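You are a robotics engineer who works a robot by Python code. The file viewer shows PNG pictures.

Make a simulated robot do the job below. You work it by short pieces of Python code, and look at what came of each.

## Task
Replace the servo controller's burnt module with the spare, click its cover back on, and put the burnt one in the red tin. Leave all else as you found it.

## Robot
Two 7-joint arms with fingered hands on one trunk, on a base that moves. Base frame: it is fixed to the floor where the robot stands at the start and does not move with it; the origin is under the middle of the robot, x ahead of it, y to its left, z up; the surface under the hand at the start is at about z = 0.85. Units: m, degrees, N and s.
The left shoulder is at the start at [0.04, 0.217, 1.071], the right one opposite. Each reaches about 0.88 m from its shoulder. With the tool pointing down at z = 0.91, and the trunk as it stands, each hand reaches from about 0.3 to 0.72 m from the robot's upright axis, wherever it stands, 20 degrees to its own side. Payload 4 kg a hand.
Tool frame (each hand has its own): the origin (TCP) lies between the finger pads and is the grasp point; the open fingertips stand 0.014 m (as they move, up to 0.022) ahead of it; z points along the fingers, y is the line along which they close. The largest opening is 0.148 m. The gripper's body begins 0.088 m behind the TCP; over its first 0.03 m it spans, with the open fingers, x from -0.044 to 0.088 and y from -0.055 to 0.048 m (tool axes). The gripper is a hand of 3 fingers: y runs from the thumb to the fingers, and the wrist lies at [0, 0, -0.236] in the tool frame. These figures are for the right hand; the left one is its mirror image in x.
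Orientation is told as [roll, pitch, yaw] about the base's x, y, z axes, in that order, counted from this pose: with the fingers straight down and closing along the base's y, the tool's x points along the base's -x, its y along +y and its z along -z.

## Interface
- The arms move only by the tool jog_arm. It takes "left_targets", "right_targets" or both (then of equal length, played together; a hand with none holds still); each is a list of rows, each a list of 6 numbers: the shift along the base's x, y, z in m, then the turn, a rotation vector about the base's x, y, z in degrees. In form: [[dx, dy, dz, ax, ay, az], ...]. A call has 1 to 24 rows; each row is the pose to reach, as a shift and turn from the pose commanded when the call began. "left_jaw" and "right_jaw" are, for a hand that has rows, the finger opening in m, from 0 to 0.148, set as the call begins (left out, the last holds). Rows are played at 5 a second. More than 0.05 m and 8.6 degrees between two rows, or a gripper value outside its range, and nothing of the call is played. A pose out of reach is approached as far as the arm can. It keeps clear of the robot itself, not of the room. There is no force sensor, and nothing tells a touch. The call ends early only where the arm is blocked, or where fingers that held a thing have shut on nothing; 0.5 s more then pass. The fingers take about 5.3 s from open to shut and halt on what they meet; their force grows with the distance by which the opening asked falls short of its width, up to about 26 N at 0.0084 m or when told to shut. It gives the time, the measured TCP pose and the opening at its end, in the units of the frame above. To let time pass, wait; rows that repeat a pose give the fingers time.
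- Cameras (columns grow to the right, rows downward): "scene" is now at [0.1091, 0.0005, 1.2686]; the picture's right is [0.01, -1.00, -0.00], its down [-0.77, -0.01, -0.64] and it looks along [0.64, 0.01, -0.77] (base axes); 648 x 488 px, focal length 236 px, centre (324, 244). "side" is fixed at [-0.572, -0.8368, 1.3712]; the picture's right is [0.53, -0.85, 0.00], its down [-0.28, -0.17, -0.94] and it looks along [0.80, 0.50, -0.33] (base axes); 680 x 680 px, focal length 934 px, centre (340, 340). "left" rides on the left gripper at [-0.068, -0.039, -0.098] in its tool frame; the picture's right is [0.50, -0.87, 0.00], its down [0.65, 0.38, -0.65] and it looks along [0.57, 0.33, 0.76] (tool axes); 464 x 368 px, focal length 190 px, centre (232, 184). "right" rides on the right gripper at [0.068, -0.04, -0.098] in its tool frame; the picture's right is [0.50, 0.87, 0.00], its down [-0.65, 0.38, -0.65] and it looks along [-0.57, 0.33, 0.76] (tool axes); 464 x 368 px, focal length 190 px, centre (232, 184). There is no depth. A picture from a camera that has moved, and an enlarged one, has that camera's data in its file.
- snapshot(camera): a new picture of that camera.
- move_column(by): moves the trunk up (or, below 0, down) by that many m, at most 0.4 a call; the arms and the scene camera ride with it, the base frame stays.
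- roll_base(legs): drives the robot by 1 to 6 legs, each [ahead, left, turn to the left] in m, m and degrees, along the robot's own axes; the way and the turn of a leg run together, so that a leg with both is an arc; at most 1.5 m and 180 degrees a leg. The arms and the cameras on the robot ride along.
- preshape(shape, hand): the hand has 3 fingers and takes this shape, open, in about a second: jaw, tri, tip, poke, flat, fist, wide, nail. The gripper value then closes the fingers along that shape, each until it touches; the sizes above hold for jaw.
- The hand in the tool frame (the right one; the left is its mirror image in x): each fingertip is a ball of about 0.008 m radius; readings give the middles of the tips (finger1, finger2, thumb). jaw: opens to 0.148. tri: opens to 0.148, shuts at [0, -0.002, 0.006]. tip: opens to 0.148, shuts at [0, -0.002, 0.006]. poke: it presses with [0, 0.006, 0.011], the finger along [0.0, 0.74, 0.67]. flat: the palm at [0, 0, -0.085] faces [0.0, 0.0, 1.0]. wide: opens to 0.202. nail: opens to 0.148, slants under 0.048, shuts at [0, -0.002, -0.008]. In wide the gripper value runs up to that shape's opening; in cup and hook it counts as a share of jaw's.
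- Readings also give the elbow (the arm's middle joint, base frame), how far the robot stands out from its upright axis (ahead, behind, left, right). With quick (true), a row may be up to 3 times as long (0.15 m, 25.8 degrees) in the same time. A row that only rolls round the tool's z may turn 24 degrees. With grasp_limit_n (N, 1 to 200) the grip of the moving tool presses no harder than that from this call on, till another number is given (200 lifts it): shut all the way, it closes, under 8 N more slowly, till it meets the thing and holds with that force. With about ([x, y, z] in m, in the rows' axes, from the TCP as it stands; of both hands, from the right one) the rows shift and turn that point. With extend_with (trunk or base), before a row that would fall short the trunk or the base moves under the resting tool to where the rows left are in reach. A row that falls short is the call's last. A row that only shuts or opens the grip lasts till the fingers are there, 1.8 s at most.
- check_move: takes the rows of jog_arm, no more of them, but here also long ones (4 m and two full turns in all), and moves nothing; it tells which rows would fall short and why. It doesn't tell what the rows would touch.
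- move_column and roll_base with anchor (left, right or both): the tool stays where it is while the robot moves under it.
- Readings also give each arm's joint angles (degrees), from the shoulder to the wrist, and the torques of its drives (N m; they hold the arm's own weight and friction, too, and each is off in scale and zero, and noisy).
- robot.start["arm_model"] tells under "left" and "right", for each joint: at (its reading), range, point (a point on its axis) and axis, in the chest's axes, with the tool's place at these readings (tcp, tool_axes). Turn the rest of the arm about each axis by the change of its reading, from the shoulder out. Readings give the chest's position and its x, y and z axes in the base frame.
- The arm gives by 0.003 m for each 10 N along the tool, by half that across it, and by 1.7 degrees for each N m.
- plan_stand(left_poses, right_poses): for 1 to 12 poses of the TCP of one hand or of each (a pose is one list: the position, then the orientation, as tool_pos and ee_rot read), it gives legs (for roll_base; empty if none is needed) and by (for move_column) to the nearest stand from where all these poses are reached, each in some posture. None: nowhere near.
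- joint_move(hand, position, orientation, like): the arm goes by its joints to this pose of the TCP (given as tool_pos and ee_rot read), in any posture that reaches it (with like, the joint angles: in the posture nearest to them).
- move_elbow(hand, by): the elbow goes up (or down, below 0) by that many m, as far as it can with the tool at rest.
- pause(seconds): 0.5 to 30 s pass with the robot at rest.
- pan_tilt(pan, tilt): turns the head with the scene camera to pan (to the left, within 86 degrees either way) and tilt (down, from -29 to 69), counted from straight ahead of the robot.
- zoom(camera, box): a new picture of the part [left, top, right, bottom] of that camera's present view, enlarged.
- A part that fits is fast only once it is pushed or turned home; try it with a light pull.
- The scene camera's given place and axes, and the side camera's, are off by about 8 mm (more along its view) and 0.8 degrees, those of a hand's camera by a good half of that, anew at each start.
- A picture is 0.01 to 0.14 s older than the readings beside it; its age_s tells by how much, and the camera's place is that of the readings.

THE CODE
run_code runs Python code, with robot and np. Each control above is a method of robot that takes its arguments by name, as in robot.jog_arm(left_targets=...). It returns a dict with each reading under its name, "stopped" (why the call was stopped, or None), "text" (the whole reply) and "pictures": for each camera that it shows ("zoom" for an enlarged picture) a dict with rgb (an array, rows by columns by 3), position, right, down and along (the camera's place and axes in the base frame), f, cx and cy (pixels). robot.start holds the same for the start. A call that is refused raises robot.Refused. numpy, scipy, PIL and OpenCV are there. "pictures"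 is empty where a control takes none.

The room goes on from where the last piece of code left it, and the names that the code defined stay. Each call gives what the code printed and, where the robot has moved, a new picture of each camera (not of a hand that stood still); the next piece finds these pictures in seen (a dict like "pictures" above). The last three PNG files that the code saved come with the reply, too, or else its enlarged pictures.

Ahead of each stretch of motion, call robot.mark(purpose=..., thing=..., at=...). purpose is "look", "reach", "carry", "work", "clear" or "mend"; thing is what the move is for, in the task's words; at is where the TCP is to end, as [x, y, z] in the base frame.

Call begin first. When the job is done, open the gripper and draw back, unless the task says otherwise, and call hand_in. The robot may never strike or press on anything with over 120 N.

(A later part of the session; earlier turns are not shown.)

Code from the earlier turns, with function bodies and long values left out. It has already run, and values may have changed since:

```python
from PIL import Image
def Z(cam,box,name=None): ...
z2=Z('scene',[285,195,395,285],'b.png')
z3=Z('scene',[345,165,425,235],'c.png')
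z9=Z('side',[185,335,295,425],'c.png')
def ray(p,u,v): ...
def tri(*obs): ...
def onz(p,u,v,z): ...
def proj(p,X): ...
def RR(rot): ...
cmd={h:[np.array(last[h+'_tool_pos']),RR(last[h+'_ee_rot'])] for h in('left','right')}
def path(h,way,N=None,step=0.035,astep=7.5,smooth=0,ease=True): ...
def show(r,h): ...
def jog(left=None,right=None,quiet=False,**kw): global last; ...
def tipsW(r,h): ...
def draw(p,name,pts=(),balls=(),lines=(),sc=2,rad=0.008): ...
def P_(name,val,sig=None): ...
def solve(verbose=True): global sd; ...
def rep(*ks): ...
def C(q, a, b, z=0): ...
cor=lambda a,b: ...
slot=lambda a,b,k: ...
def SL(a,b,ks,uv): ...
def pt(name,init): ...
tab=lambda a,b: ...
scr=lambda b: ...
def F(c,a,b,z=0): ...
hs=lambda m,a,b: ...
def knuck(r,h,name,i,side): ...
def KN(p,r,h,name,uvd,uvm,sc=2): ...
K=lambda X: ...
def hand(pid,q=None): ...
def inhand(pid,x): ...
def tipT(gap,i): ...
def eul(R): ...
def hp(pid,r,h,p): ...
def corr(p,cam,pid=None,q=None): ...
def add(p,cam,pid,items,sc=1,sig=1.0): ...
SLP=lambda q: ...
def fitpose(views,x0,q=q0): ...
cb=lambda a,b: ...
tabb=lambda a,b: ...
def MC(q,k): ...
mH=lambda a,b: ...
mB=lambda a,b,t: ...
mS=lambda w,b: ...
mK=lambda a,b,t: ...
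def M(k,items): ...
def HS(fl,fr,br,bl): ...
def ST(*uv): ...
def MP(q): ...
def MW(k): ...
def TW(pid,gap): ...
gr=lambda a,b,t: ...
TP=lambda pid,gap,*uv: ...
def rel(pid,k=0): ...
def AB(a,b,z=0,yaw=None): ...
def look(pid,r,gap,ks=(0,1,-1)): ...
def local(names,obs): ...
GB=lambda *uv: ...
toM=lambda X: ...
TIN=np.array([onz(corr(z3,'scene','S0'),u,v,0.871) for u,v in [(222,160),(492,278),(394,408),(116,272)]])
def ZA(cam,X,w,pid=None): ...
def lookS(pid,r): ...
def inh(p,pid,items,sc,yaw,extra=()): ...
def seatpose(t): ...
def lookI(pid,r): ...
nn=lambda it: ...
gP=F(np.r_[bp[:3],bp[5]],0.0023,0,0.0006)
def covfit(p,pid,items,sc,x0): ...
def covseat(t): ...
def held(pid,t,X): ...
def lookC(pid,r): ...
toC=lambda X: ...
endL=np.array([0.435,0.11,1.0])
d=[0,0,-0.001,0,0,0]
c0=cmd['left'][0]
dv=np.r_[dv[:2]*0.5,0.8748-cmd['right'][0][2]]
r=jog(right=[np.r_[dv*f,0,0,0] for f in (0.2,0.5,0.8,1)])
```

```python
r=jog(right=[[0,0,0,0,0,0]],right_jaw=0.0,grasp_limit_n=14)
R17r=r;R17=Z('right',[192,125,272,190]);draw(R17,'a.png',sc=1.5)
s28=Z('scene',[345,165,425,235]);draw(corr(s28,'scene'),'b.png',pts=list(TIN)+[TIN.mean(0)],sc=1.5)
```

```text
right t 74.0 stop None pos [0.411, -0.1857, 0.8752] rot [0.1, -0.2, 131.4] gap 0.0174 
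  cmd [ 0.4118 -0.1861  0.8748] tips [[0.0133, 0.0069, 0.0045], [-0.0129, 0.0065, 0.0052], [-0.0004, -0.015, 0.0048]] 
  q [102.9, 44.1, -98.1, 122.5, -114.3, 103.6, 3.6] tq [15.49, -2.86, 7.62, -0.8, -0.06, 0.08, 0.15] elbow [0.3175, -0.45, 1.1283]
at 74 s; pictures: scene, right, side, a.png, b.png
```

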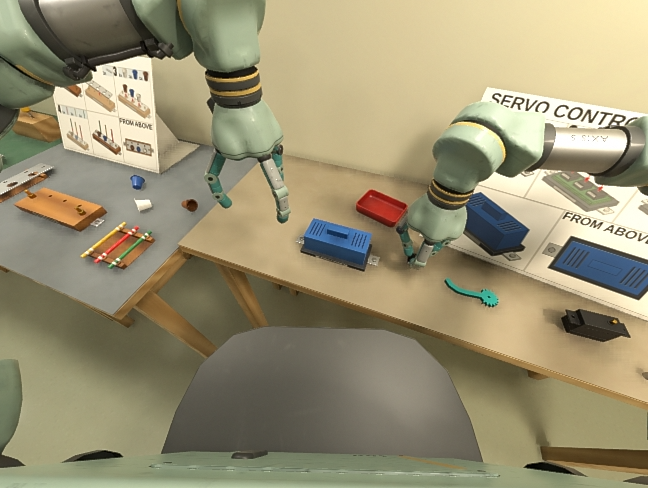

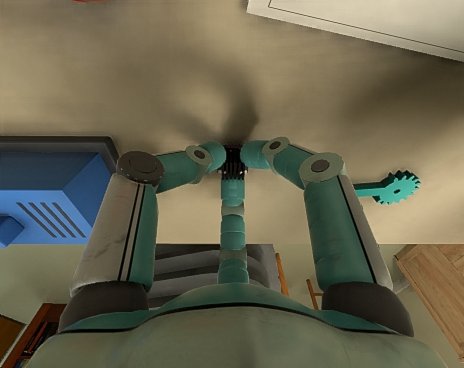

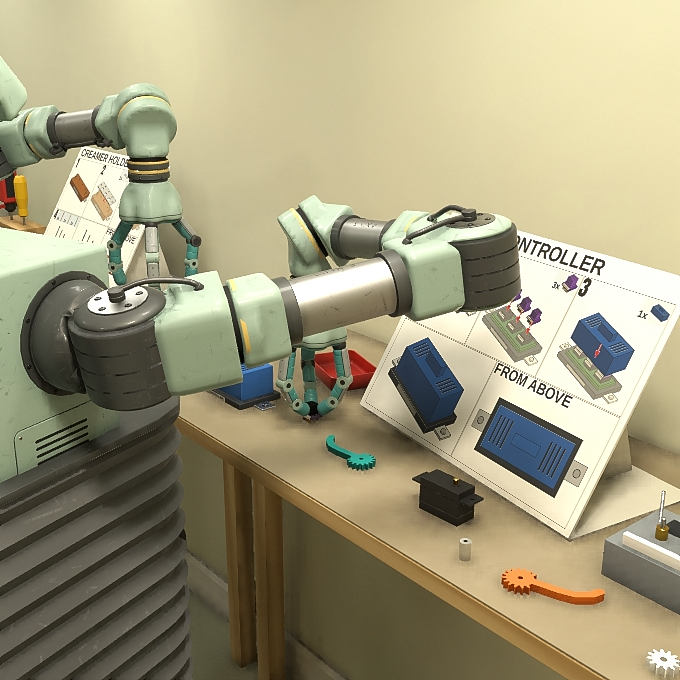

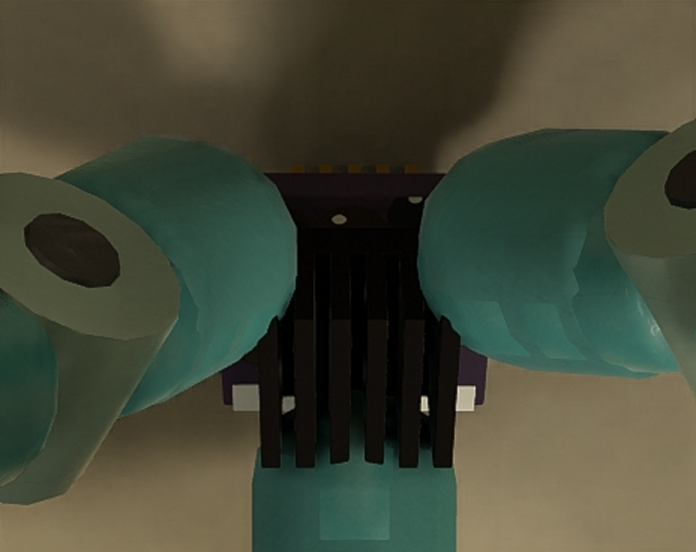

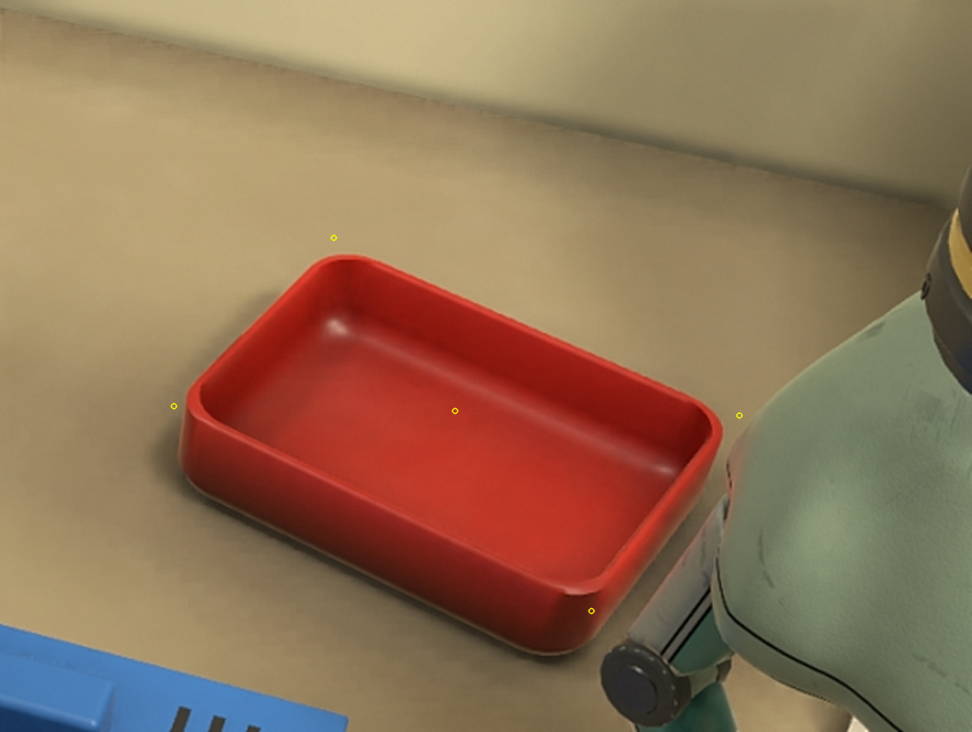

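```python
p=corr(s28,'scene');u=np.array([np.cos(np.radians(-35.5)),np.sin(np.radians(-35.5)),0])
foot=onz(p,360/1.5,571/1.5,0.852)@u
zs=np.linspace(0.86,0.89,31);zr=zs[np.argmin([abs(onz(p,380/1.5,507/1.5,z)@u-foot) for z in zs])];print('rim',zr)
TIN=np.array([onz(corr(z3,'scene','S0'),a,b,zr) for a,b in [(222,160),(492,278),(394,408),(116,272)]]);tcn=np.r_[TIN.mean(0)[:2]+[0.002,0],0.8775];print(tcn)
assert 0.865<zr<0.882
c0=cmd['right'][0]
rows=path('right',[(c0+[0,0,0.035],None),([0.47,-0.155,0.928],140),(tcn+[0,0,0.052],150),(tcn+[0,0,0.03],150),(tcn+[0,0,0.005],150)],N=12,smooth=2,step=0.025)
rows=np.vstack([rows,rows[-1]-[0,0,.003,0,0,0],rows[-1]-[0,0,.005,0,0,0]]);print(rows[:,:3]+c0)
robot.mark(purpose='carry',thing='burnt module',at=tcn.tolist())
r=jog(right=rows)
R18r=r;R18,s29,d29=lookS('R18',r)
```

```text
rim 0.873
[ 0.5721 -0.1381  0.8775]
[[ 0.4118 -0.1861  0.8857]
 [ 0.4171 -0.1833  0.9058]
 [ 0.4336 -0.1744  0.9166]
 [ 0.4524 -0.165   0.922 ]
 [ 0.4726 -0.1576  0.9256]
 [ 0.4936 -0.1519  0.9276]
 [ 0.5149 -0.1475  0.9287]
 [ 0.5364 -0.144   0.9288]
 [ 0.5578 -0.1404  0.9269]
 [ 0.5721 -0.1381  0.9152]
 [ 0.5721 -0.1381  0.8934]
 [ 0.5721 -0.1381  0.8825]
 [ 0.5721 -0.1381  0.8795]
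 [ 0.5721 -0.1381  0.8775]]
right t 77.2 stop None pos [0.5701, -0.1379, 0.8793] rot [0.1, -0.2, 149.8] gap 0.0174 
  cmd [ 0.5721 -0.1381  0.8775] tips [[0.0133, 0.0069, 0.0045], [-0.0138, 0.0079, 0.0055], [-0.0004, -0.015, 0.0048]] 
  q [102.5, 24.9, -103.0, 80.3, -109.1, 101.7, -38.0] tq [20.56, -1.54, 7.89, -1.06, -0.1, 0.03, 0.17] elbow [0.3769, -0.3447, 1.1401]
R18 read [ 0.5701 -0.1379  0.8793] [  0.1  -0.2 149.8] cam [ 0.5718 -0.1378  0.8777] [  0.0787  -0.1627 149.9807]
at 77 s; pictures: scene, right, side, a.png, b.png, c.png
```

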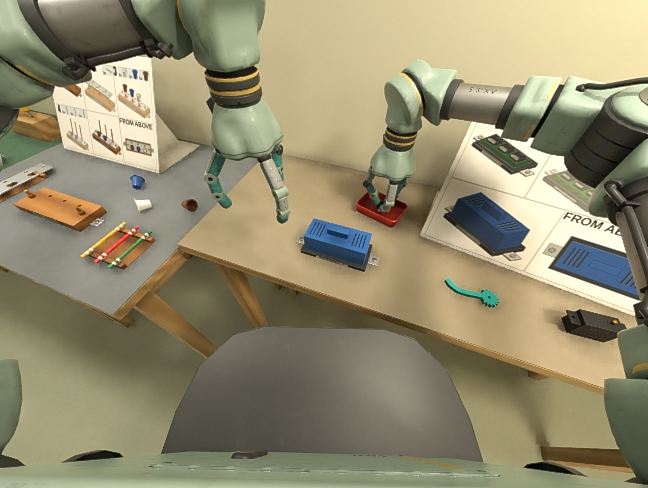

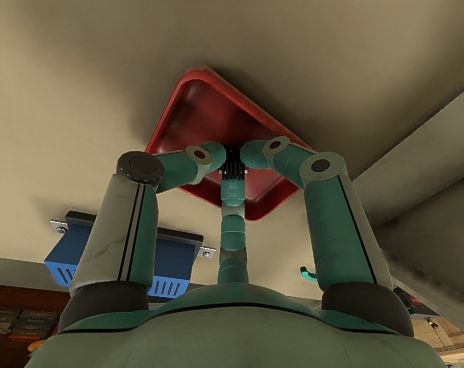

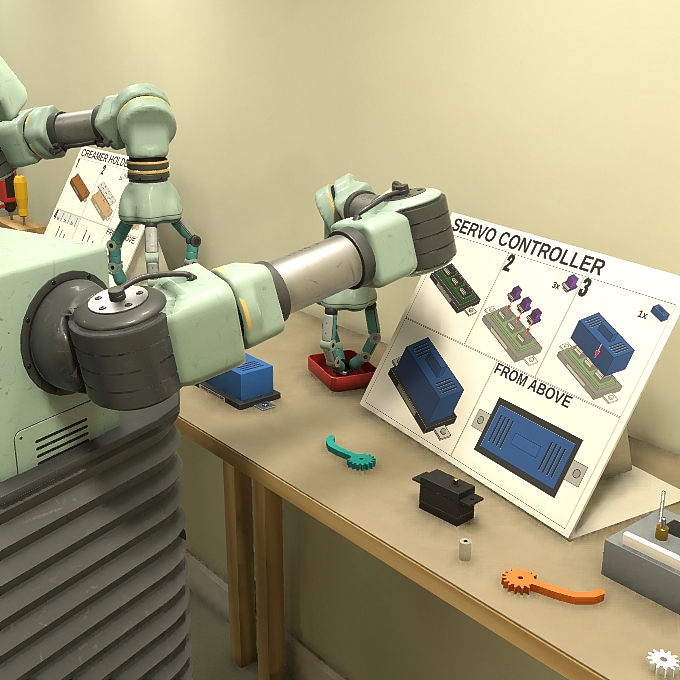

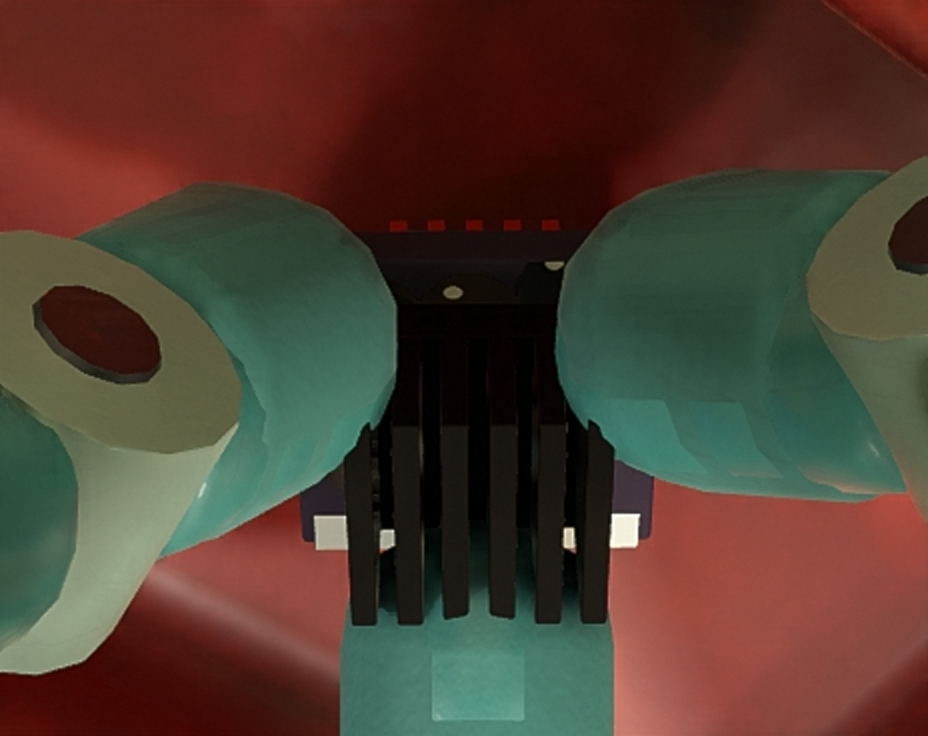

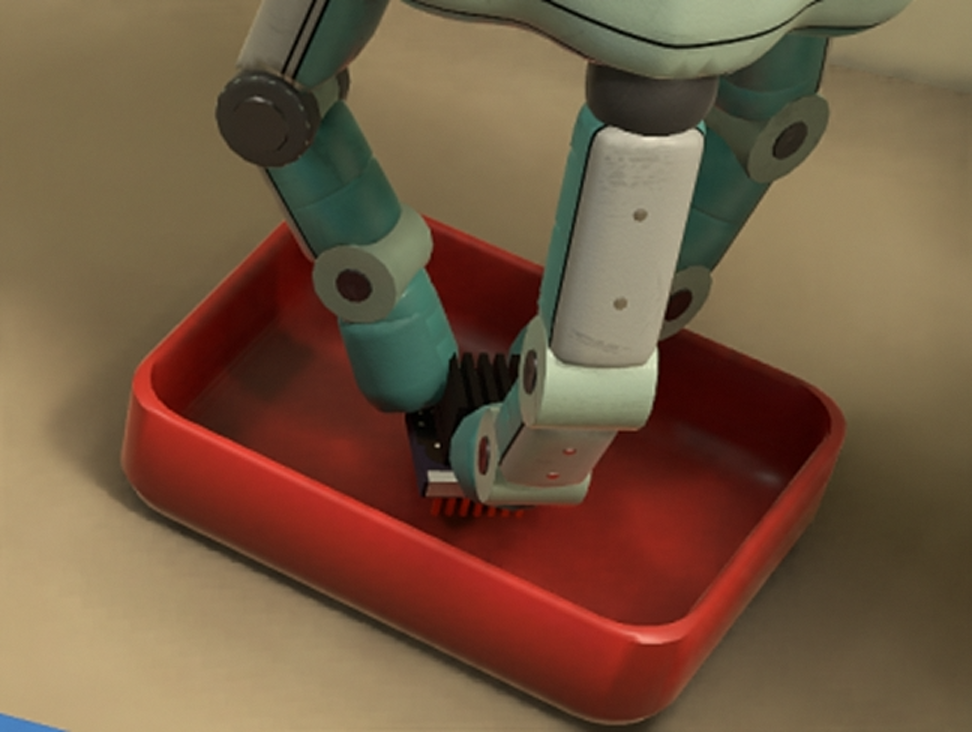

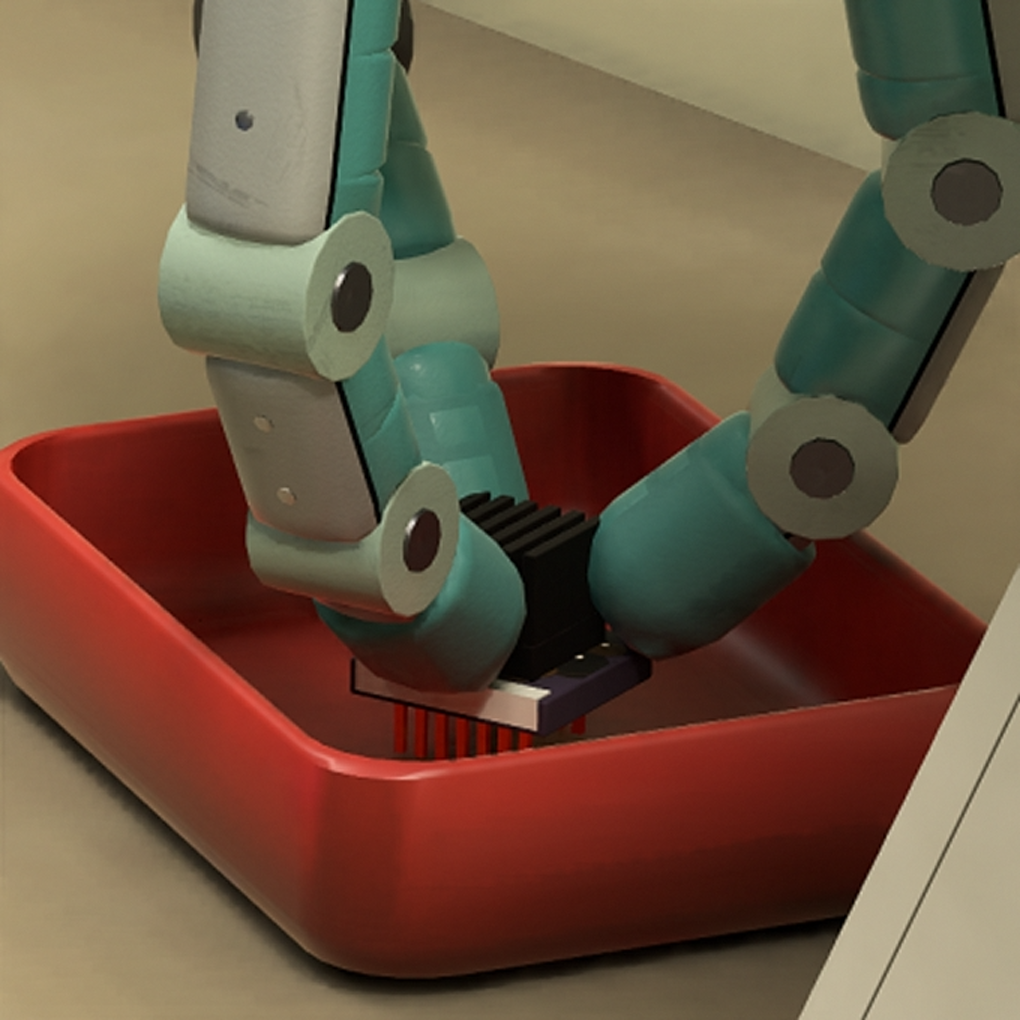

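```python
endR=np.array([0.42,-0.175,1.02])
robot.mark(purpose='clear',thing='burnt module',at=endR.tolist())
r=jog(right=[[0,0,0,0,0,0]],right_jaw=0.028);assert r['right_finger_gap']>0.024
c0=cmd['right'][0]
r=jog(right=path('right',[(c0+[0,0,0.04],None),(c0+[-0.008,0,0.085],None),(endR,None)],N=10,smooth=2),right_jaw=0.08)
f1=Z('scene',[285,175,420,285]);draw(f1,'a.png',sc=1.5)
f2=Z('side',[185,335,295,425]);Image.fromarray(np.hstack([z9['rgb'],f2['rgb']])).save('b.png')
f3=Z('scene',[285,195,395,285]);Image.fromarray(np.hstack([z2['rgb'],f3['rgb']])).save('c.png')
```

```text
right t 78.6 stop None pos [0.57, -0.1379, 0.8792] rot [0.1, -0.2, 149.8] gap 0.0287 
  cmd [ 0.5721 -0.1381  0.8775] tips [[0.0195, 0.0098, 0.0064], [-0.0183, 0.011, 0.0052], [-0.0005, -0.021, 0.005]] 
  q [102.4, 24.9, -103.0, 80.3, -109.1, 101.7, -38.0] tq [21.29, -2.17, 7.74, -1.46, -0.03, 0.1, 0.13] elbow [0.3769, -0.3447, 1.1401]
right t 81.2 stop None pos [0.4166, -0.173, 1.0212] rot [0.0, -0.2, 149.8] gap 0.0798 
  cmd [ 0.42  -0.175  1.02 ] tips [[0.0423, 0.0238, 0.0052], [-0.0409, 0.0236, 0.0051], [0.0004, -0.0478, 0.0058]] 
  q [121.4, 39.4, -96.4, 111.1, -101.0, 115.4, -27.0] tq [16.02, -3.94, 7.56, -2.46, 0.08, 0.18, 0.17] elbow [0.2979, -0.4248, 1.2224]
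at 81 s; pictures: scene, right, side, a.png, b.png, c.png
```

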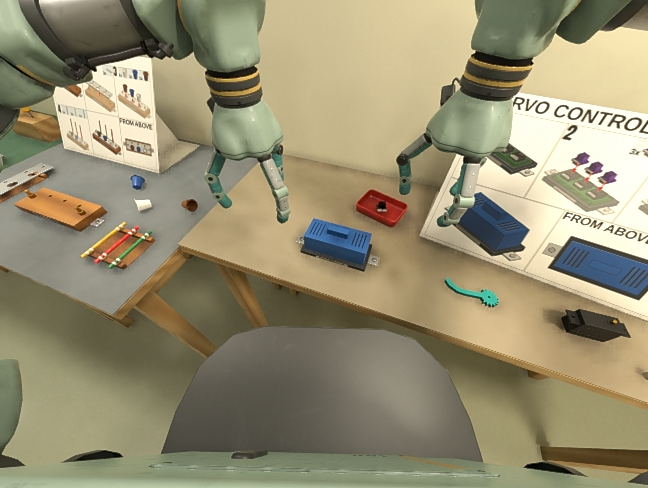

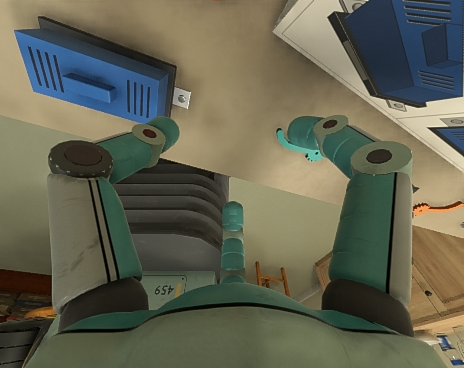

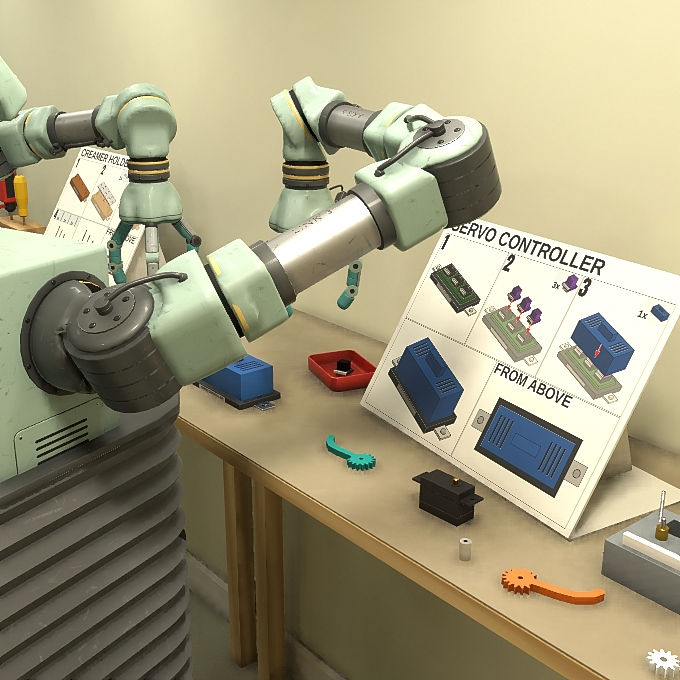

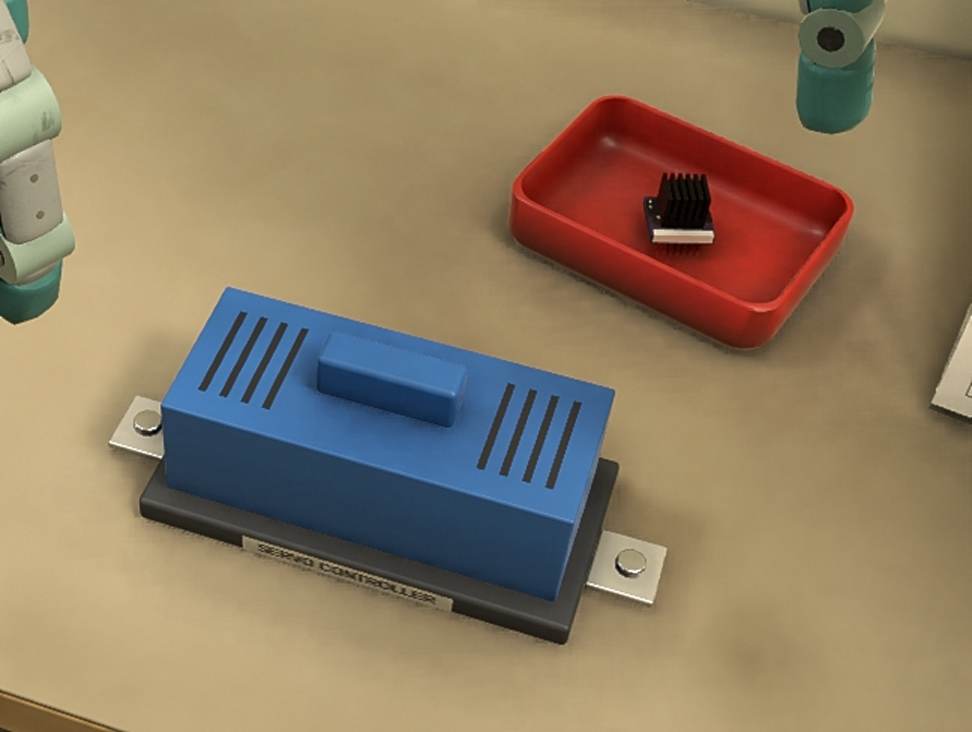

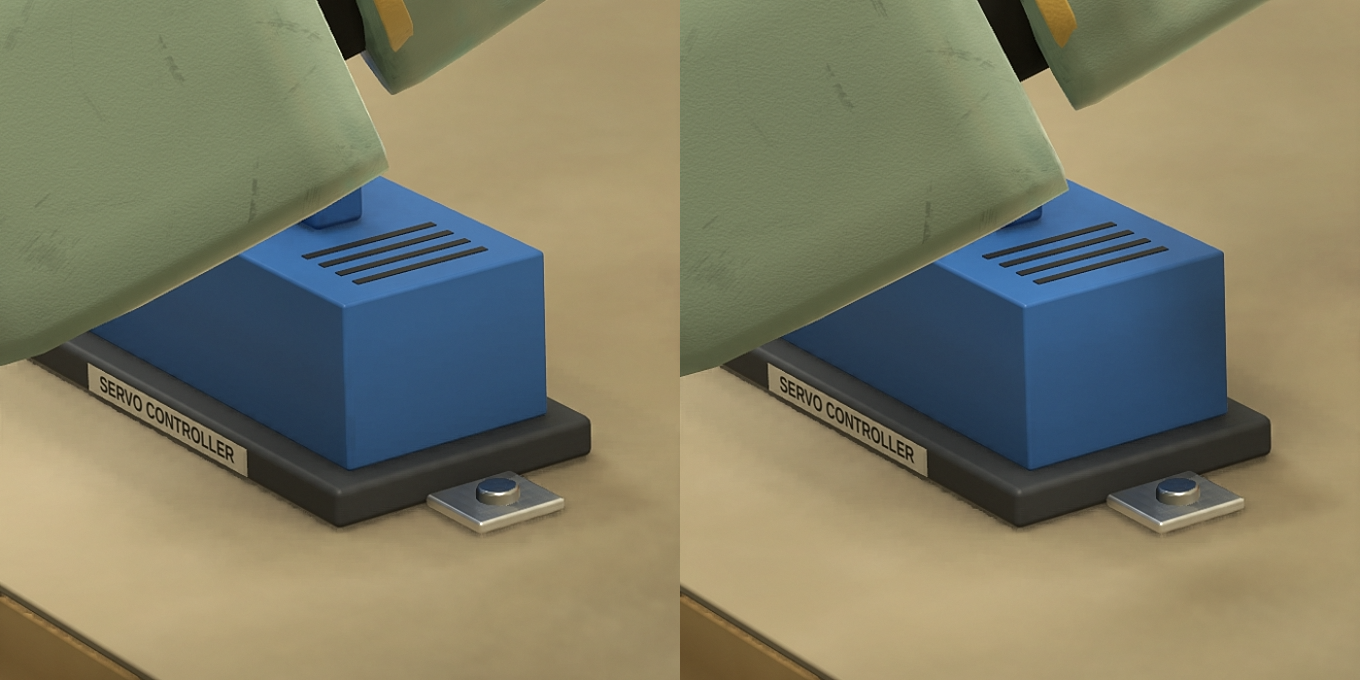

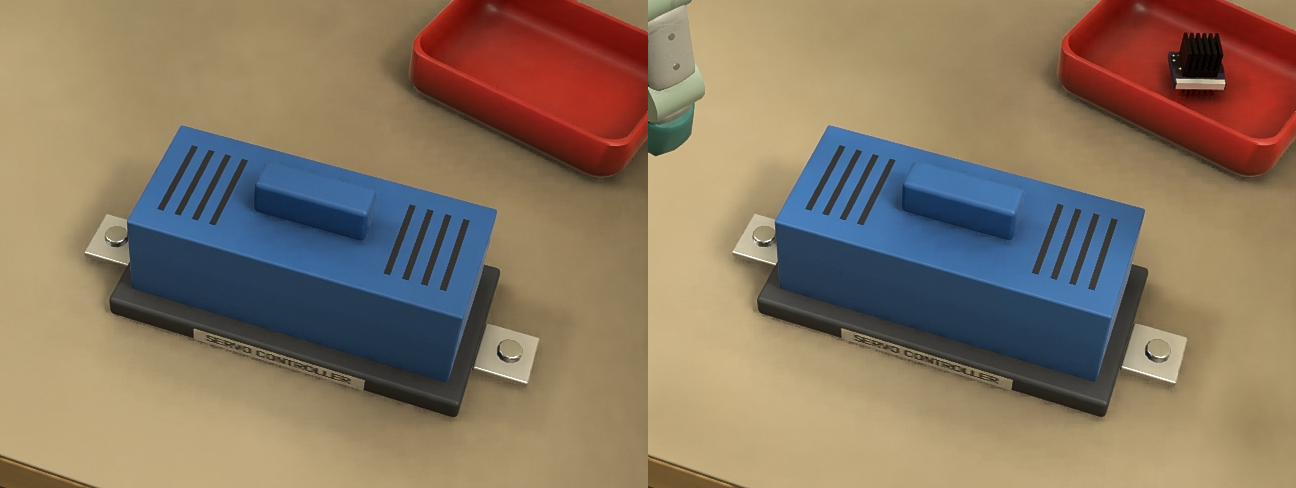

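Request:
hand_in()

```text
Handed in.
```

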